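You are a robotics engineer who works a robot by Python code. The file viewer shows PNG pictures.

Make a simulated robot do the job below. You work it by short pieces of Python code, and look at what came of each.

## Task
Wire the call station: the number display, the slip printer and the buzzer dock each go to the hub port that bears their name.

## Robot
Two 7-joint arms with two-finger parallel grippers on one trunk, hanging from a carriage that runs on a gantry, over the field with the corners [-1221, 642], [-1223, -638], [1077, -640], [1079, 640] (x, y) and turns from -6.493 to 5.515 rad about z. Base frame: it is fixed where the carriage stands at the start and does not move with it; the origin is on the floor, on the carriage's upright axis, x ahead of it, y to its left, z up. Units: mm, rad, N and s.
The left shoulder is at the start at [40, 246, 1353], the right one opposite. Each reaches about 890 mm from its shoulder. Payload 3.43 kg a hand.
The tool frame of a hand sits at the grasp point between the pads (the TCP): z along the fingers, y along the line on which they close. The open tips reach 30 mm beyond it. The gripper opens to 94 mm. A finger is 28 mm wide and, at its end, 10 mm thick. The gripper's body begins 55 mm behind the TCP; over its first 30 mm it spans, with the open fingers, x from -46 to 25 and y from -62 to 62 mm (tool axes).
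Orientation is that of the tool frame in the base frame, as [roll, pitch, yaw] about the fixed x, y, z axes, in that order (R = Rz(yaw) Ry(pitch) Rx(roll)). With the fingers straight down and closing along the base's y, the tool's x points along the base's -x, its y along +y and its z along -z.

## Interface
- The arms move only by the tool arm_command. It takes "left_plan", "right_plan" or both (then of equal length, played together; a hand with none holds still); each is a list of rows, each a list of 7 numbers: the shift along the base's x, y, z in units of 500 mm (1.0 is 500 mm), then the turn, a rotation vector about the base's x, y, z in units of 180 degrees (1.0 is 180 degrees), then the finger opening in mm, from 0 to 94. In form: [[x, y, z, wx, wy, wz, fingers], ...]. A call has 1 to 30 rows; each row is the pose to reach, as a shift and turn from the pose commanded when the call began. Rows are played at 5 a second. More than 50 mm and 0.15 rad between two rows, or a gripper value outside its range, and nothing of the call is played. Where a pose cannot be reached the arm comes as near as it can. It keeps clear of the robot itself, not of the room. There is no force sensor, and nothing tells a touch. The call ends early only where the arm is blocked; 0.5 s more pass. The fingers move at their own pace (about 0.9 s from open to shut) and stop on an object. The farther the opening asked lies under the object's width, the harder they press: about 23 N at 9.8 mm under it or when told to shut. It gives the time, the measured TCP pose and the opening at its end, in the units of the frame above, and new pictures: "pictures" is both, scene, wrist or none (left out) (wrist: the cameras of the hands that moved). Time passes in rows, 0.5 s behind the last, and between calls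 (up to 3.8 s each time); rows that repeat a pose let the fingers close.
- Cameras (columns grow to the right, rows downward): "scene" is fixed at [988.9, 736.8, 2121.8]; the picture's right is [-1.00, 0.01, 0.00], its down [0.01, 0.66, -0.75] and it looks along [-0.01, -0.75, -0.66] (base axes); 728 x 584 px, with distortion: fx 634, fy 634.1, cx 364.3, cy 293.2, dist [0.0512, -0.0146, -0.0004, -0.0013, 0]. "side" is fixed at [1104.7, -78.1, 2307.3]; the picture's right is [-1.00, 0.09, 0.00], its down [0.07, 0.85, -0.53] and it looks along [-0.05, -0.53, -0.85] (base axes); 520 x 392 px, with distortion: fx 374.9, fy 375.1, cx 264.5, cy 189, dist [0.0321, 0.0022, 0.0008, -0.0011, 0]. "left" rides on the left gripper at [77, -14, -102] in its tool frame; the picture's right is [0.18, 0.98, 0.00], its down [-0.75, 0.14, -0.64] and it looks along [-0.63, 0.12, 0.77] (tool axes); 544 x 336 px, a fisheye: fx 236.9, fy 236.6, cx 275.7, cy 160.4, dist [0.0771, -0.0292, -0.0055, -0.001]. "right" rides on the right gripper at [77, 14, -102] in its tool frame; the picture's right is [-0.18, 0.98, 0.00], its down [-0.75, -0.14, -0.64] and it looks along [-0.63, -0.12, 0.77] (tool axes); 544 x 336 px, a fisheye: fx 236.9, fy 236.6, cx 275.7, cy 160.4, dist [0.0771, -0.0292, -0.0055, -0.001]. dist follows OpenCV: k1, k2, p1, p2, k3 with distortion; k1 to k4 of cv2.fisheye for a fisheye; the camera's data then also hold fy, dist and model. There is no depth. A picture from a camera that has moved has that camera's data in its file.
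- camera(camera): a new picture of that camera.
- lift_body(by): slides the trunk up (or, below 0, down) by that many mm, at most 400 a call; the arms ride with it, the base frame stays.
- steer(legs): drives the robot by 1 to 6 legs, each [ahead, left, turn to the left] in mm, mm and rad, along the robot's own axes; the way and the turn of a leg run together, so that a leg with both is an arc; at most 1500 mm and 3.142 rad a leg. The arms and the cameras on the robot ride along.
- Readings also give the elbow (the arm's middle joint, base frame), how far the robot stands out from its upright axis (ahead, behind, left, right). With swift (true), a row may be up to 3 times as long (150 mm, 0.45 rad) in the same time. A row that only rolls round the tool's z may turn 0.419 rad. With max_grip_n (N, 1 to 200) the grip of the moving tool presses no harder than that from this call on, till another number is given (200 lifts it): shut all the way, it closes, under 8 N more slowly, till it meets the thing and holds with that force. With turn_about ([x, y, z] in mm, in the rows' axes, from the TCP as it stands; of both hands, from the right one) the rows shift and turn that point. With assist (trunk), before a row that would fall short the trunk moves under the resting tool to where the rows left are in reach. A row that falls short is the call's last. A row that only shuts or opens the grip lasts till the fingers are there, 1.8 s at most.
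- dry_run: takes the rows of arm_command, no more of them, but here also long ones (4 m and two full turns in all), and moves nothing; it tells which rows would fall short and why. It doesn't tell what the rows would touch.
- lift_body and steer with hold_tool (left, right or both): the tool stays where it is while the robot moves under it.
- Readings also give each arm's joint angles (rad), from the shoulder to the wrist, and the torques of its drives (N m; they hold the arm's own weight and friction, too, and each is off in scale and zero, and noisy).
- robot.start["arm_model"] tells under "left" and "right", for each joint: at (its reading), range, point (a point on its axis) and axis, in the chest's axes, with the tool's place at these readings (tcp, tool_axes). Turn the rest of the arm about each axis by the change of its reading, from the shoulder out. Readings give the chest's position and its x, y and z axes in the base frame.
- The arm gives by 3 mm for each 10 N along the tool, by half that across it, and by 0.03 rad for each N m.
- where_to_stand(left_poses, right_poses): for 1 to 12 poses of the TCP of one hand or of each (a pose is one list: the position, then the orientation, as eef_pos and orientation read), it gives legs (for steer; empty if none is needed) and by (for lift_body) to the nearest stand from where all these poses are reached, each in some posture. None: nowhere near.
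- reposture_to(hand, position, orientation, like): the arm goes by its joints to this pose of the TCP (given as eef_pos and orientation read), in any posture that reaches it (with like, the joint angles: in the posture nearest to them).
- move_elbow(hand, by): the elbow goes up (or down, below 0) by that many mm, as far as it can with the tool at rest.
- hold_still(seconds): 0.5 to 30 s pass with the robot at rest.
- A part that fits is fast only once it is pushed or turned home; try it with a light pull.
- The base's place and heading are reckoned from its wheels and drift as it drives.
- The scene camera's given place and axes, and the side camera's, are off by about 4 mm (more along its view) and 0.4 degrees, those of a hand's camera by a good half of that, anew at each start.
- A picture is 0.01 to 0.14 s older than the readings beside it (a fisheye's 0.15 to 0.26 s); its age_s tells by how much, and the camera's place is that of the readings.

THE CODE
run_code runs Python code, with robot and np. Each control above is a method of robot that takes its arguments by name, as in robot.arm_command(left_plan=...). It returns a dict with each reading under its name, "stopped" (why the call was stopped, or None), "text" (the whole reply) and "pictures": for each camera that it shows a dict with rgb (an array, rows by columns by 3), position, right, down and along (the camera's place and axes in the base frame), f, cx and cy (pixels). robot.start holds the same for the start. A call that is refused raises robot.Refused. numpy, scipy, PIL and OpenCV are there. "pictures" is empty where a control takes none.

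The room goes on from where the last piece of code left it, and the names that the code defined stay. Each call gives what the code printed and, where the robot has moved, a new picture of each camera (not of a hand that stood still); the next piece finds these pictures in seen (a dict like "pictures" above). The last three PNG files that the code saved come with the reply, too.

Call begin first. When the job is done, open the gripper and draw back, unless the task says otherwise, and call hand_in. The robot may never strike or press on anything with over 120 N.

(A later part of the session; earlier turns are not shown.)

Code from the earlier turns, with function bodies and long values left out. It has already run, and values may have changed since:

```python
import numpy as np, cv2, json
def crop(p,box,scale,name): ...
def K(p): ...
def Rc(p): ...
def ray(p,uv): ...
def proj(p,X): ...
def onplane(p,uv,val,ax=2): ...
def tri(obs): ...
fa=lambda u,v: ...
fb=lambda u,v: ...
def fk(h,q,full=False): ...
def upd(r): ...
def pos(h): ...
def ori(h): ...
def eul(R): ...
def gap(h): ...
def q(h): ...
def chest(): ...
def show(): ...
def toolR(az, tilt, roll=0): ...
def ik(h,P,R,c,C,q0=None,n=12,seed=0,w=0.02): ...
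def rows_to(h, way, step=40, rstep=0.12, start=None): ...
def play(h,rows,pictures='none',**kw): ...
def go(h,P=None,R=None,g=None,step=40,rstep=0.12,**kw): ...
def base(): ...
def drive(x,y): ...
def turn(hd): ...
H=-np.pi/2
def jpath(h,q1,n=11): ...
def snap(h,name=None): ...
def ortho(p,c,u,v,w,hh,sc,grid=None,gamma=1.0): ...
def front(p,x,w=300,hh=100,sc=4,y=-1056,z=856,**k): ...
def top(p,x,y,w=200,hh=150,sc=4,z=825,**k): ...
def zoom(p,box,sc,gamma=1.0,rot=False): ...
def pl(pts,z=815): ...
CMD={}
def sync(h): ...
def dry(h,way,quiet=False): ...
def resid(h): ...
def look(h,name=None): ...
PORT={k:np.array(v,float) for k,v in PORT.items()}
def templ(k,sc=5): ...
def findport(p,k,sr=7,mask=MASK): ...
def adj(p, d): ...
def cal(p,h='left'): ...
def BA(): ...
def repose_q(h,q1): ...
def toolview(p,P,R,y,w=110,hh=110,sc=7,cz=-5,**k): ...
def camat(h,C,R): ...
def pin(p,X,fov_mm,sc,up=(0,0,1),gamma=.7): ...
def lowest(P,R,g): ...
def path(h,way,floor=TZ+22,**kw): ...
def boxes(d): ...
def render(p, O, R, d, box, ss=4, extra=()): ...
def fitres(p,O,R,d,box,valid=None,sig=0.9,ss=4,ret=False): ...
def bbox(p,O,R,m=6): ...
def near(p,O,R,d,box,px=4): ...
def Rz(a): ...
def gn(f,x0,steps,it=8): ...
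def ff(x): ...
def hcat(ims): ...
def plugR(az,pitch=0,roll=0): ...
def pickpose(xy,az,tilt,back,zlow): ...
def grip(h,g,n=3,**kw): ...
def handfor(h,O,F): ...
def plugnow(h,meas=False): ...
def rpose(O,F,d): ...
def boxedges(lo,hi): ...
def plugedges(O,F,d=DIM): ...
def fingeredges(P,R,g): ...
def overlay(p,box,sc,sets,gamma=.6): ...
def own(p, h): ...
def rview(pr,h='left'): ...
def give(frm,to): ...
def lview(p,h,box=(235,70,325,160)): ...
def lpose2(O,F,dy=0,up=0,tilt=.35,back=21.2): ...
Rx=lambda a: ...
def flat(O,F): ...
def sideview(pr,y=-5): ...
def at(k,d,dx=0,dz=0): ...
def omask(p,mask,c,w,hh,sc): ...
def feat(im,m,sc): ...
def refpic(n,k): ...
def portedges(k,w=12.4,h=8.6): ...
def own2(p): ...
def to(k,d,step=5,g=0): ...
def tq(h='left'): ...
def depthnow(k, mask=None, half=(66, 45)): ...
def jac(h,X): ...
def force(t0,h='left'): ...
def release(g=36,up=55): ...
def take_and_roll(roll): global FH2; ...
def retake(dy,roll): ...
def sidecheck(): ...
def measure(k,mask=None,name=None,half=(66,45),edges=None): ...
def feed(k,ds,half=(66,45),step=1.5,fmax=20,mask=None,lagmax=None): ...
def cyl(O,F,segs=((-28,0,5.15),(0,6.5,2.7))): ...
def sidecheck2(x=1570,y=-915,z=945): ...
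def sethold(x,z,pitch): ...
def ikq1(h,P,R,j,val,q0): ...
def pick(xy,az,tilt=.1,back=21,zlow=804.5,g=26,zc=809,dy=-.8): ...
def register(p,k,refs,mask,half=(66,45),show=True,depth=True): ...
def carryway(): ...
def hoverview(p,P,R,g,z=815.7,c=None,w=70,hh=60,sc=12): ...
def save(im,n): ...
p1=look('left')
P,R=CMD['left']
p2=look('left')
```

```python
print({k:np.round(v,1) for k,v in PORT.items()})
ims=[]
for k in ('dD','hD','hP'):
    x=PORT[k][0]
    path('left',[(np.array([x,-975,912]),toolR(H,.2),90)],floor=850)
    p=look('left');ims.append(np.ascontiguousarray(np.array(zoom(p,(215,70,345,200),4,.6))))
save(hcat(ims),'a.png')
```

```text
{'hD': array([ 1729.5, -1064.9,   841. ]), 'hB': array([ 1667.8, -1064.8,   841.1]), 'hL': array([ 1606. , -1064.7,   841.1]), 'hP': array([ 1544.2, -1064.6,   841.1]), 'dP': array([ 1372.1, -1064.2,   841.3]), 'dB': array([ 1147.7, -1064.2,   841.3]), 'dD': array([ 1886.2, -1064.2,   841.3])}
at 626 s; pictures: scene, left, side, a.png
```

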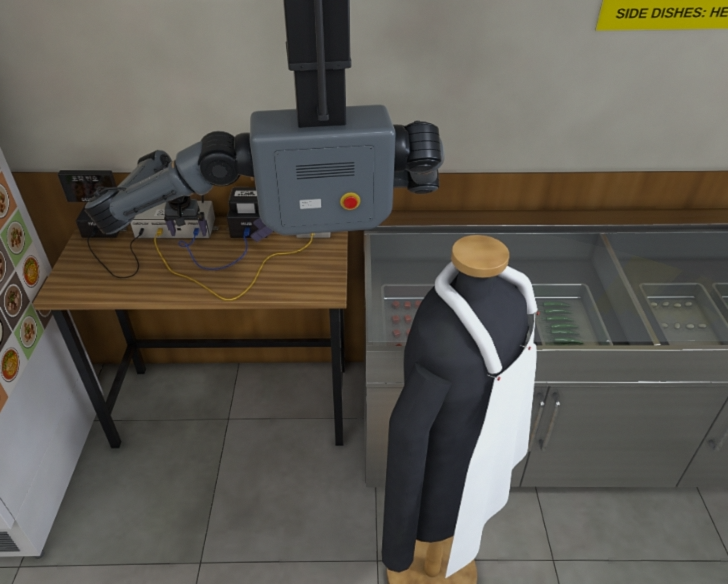

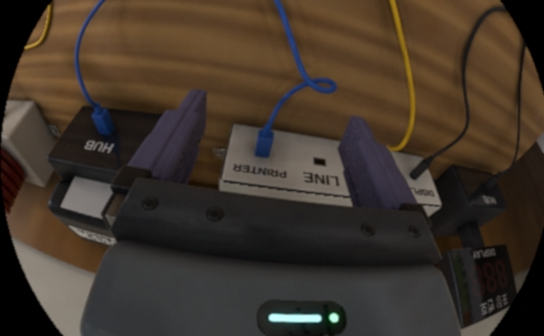

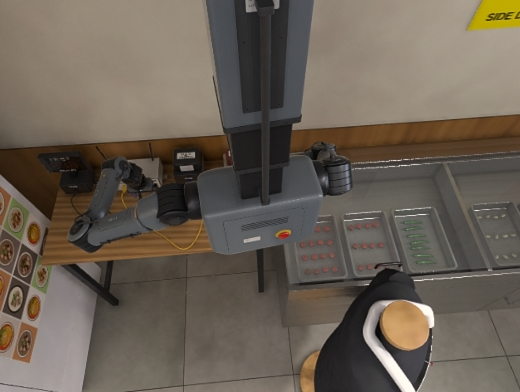

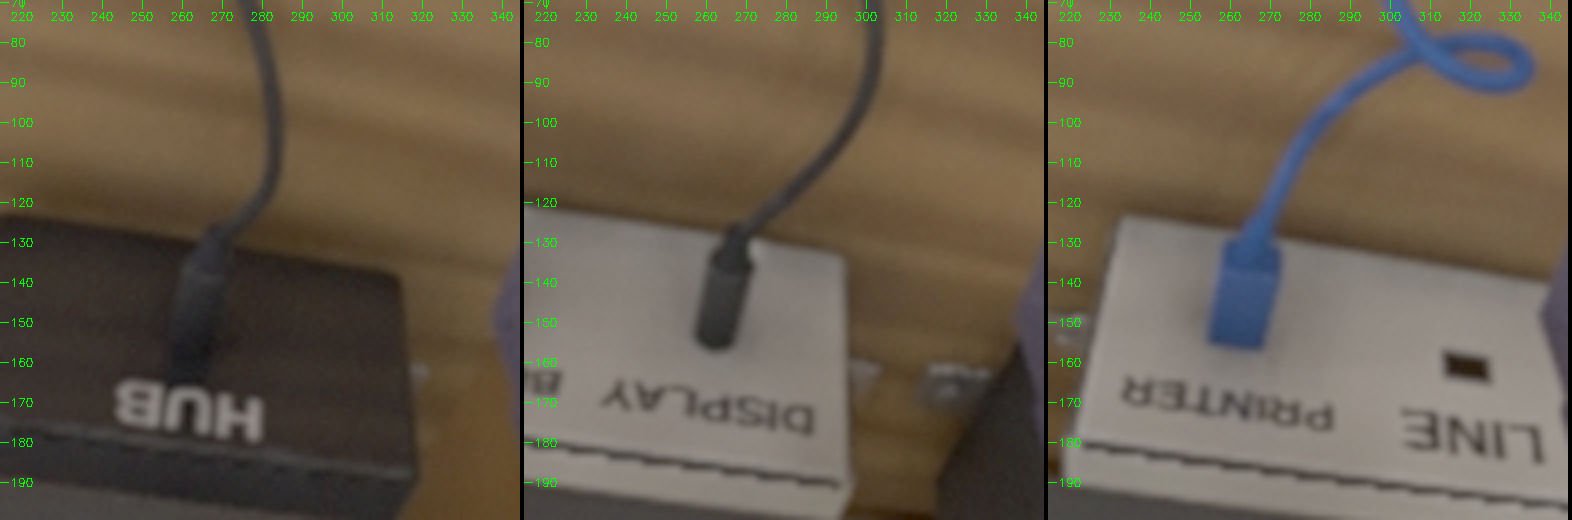

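```python
path('left',[(np.array([1600,-880,1020]),toolR(H,.2),90)],floor=850)
print(CMD['right'][0], robot.dry_run.__doc__ if 0 else '')
print('elbow',{k:v for k,v in S.items() if 'elbow' in k} if 'S' in globals() and isinstance(S,dict) else None)
r=path('right',[(np.array([1290,-900,975]),toolR(-.8,.5),90),(np.array([1300,-930,960]),toolR(H,.2),90)],floor=880,rstep=.1)
p=look('right')
```

```text
[1290. -900.  965.] 
elbow None
right hand would fall short: row 9, 10 (row 9: the arm would meet the robot's body; short by 8.0 mm and 0.175 rad; the last pose is in reach with the trunk moved by 50.0 mm; with assist the robot looks for a place from which the rows are in reach)
Traceback (most recent call last):
  File "code121", line 4, in <module>
    r=path('right',[(np.array([1290,-900,975]),toolR(-.8,.5),90),(np.array([1300,-930,960]),toolR(H,.2),90)],floor=880,rstep=.1)
  File "code29", line 14, in path
    return _path(h,way,**kw)
  File "code18", line 14, in path
    if check and not dry(h,way,True): raise RuntimeError('dry run failed')
                                      ^^^^^^^^^^^^^^^^^^^^^^^^^^^^^^^^^^^^
RuntimeError: dry run failed
at 628 s; pictures: scene, left, side
```

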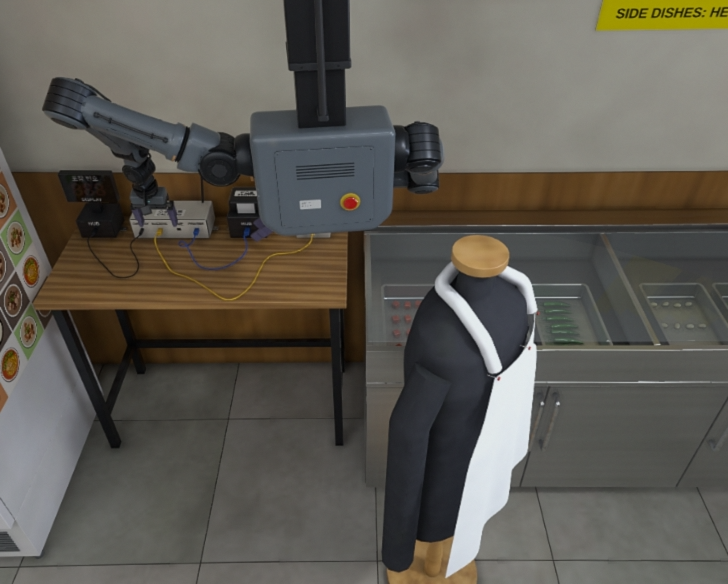

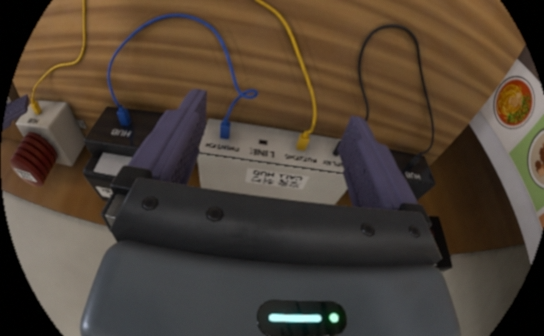

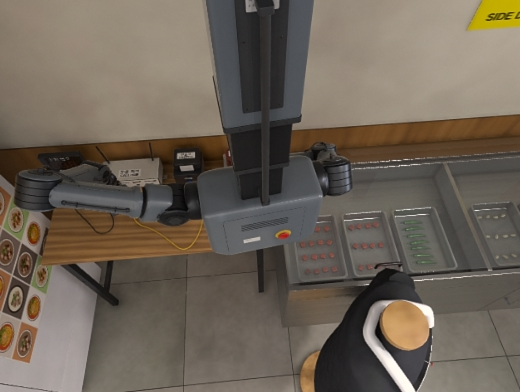

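```python
sync('right') if 0 else None
pr1=look('right')
ok=dry('right',[(np.array([1130,-925,965]),toolR(0,.9),80)],True);print(ok)
if ok:
    r=path('right',[(np.array([1130,-925,965]),toolR(0,.9),80)],floor=880)
    pr2=look('right')
    save(hcat([zoom(pr1,(60,10,220,130),5,.7),zoom(pr2,(10,10,190,130),5,.7)]),'a.png')
```

```text
True
at 630 s; pictures: scene, right, side, a.png
```

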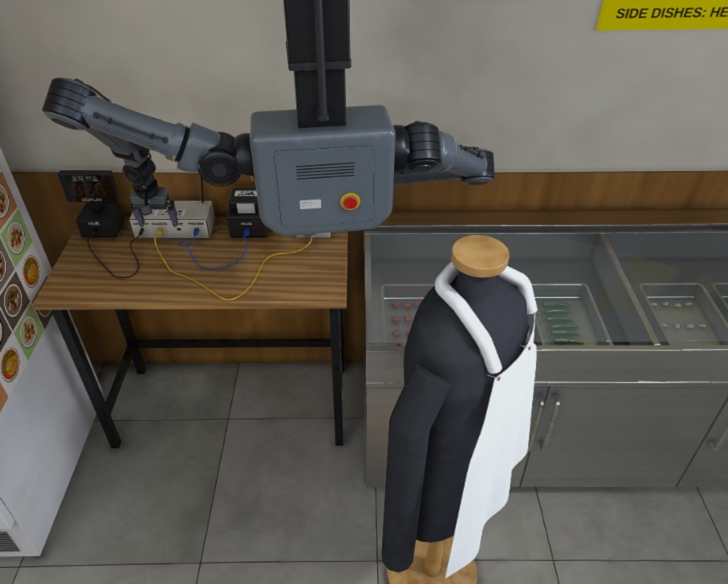

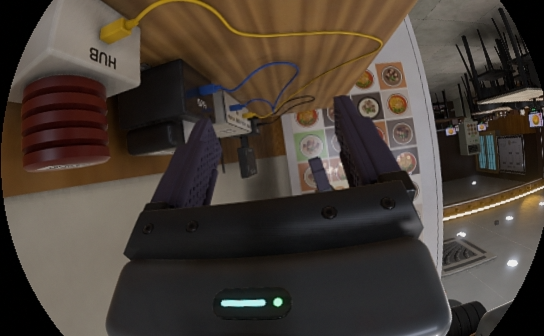

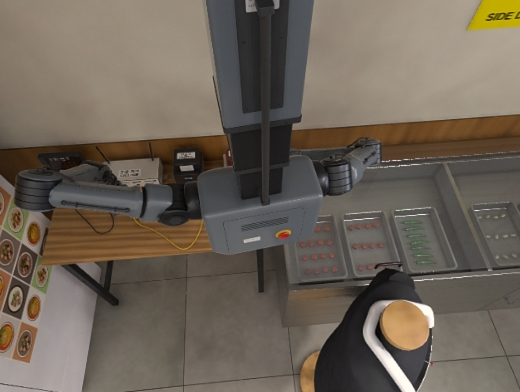

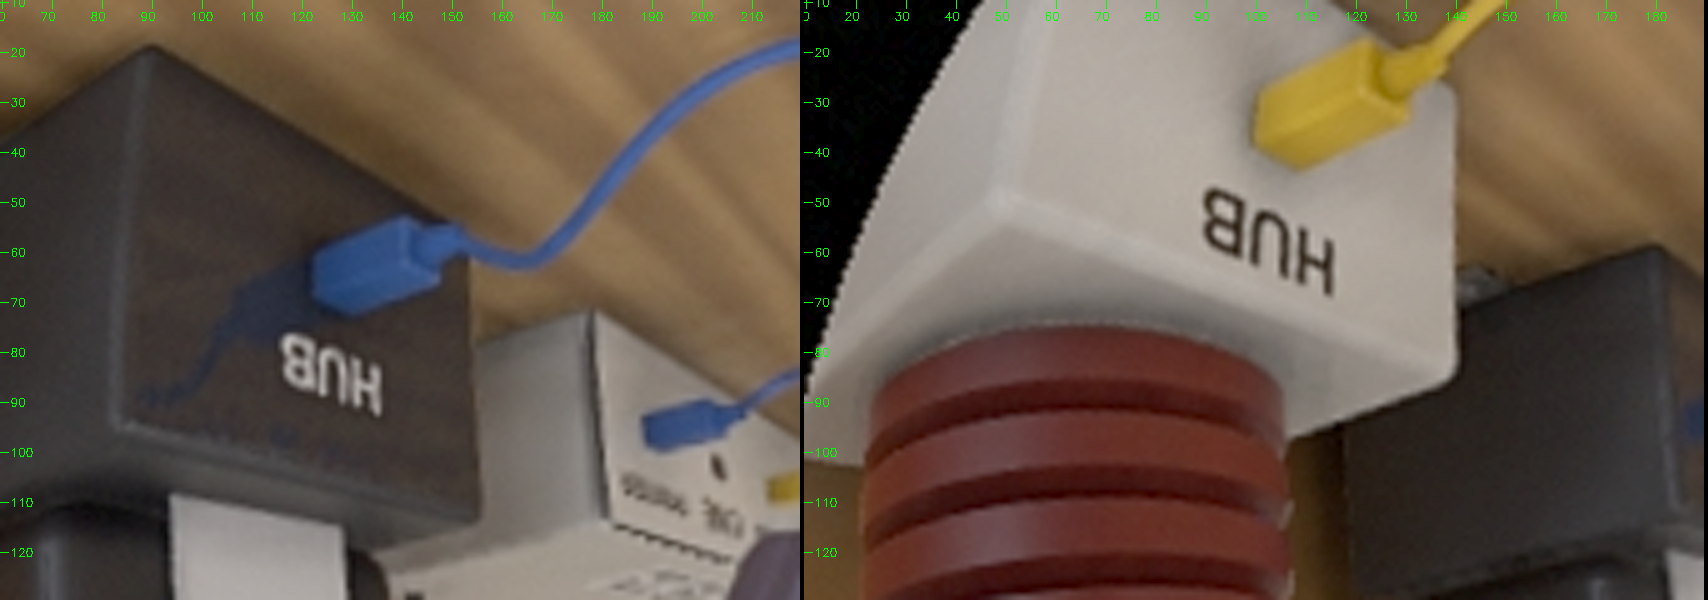

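```python
r=robot.lift_body(by=180);print(r['stopped']);print(r['text'][:900])
r=robot.hold_still(seconds=2)
ps=robot.camera(camera='scene')['pictures']['scene']
from PIL import Image
Image.fromarray(ps['rgb'][160:320,30:370]).resize((1700,800),Image.BICUBIC).save('a.png')
```

```text
None
time_s: 632.8
left_eef_pos: [1600.1, -879.0, 1197.1]
left_orientation: [3.14, 0.2, 1.573]
left_finger_gap: 89.7
left_joint angles: [-0.014, 2.059, -0.688, 2.208, -0.553, -0.035, 1.932]
left_joint torques: [7.01, 15.29, 6.39, -0.76, 0.39, 0.04, 0.07]
left_elbow: [1632.5, -635.5, 1667.8]
right_eef_pos: [1130.7, -927.0, 1146.3]
right_orientation: [-3.141, 0.899, 3.141]
right_finger_gap: 79.9
right_joint angles: [0.803, 0.801, -1.534, 2.189, -0.457, -0.349, 0.902]
right_joint torques: [13.9, 3.45, 6.67, 6.11, 1.14, 0.38, 0.02]
right_elbow: [634.4, -916.0, 1346.0]
trunk travel left (down, up): [-680.0, 101.0]
robot x, y, heading: [1072.0, -632.2, -1.449]
stands out: [353.0, 94.0, 630.0, 535.0]
chest position: [1074.1, -635.0, 1527.4]
chest axes: [[0.1188, -0.9929, 0.0], [0.9929, 0.1188, 0.0], [0.0, 0.0, 1.0]]
at 635 s; pictures: scene, right, left, side, a.png
```

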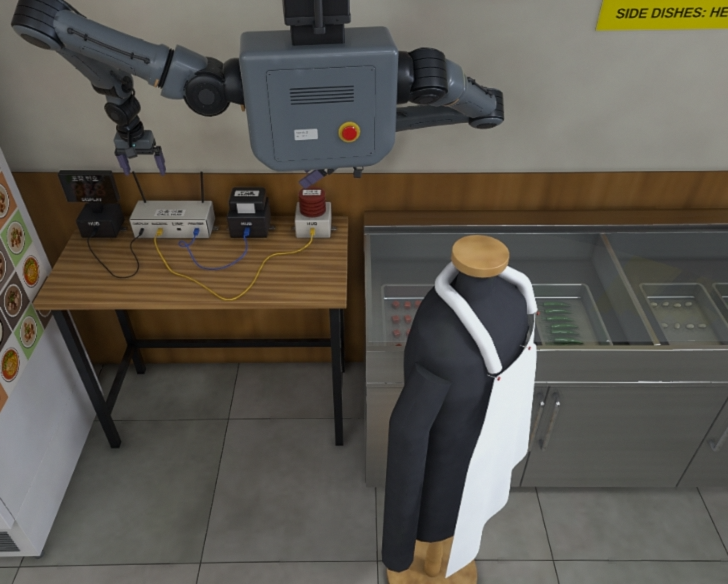

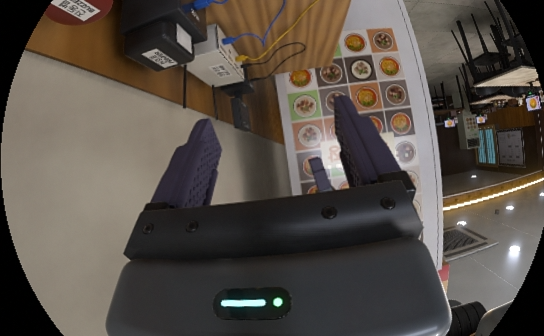

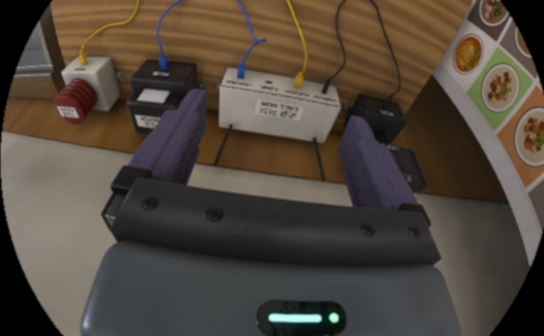

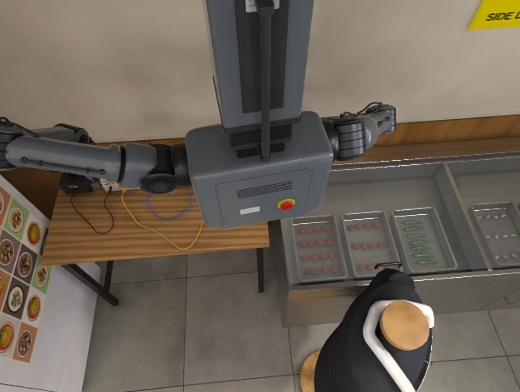

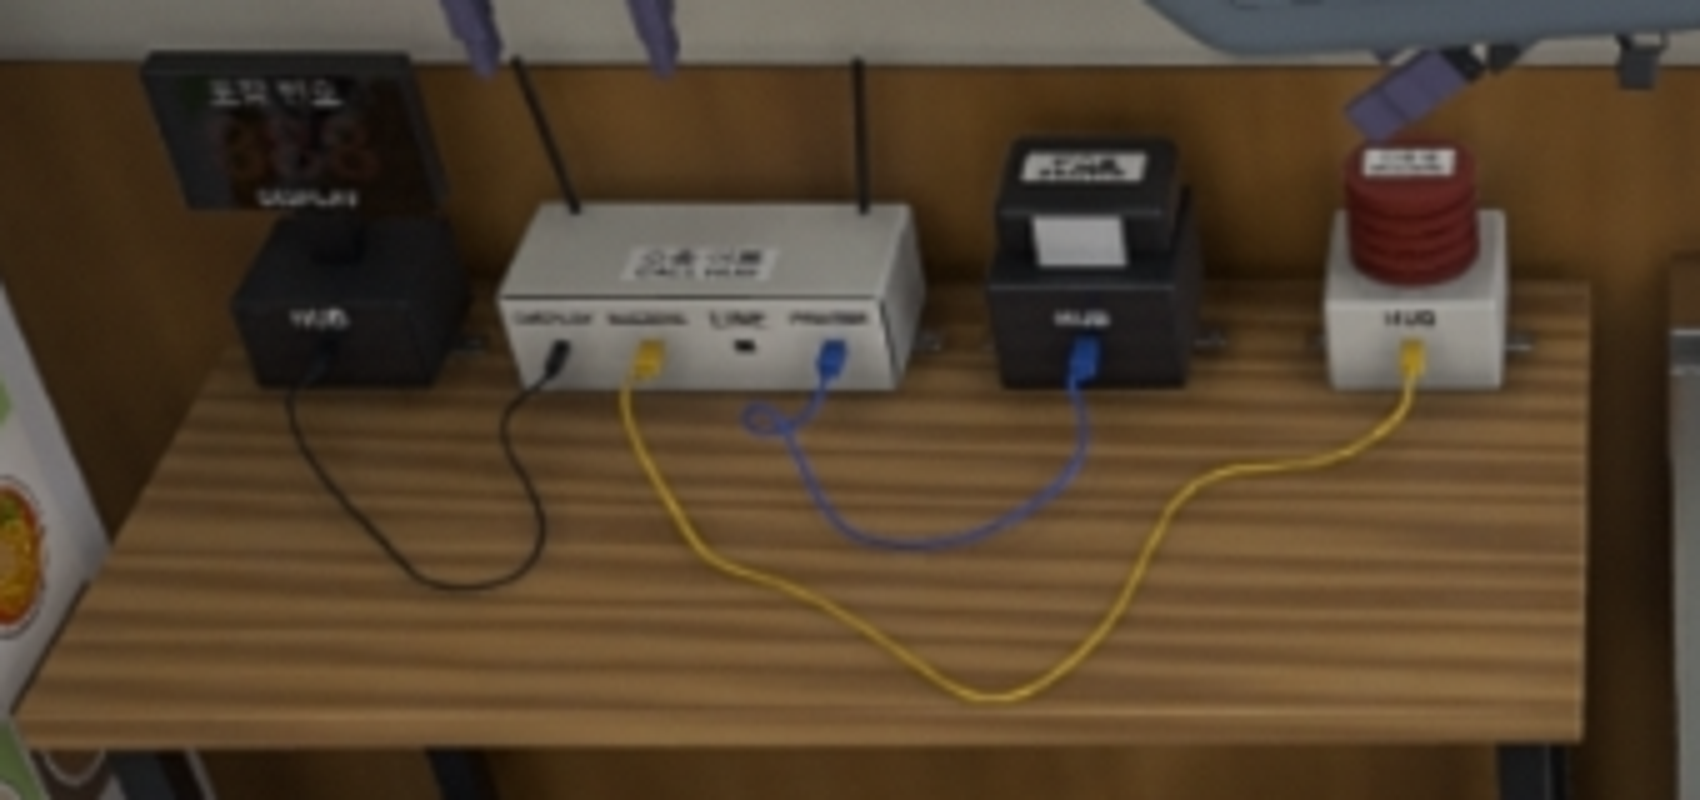

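Request:
hand_in()

```text
Handed in.
```

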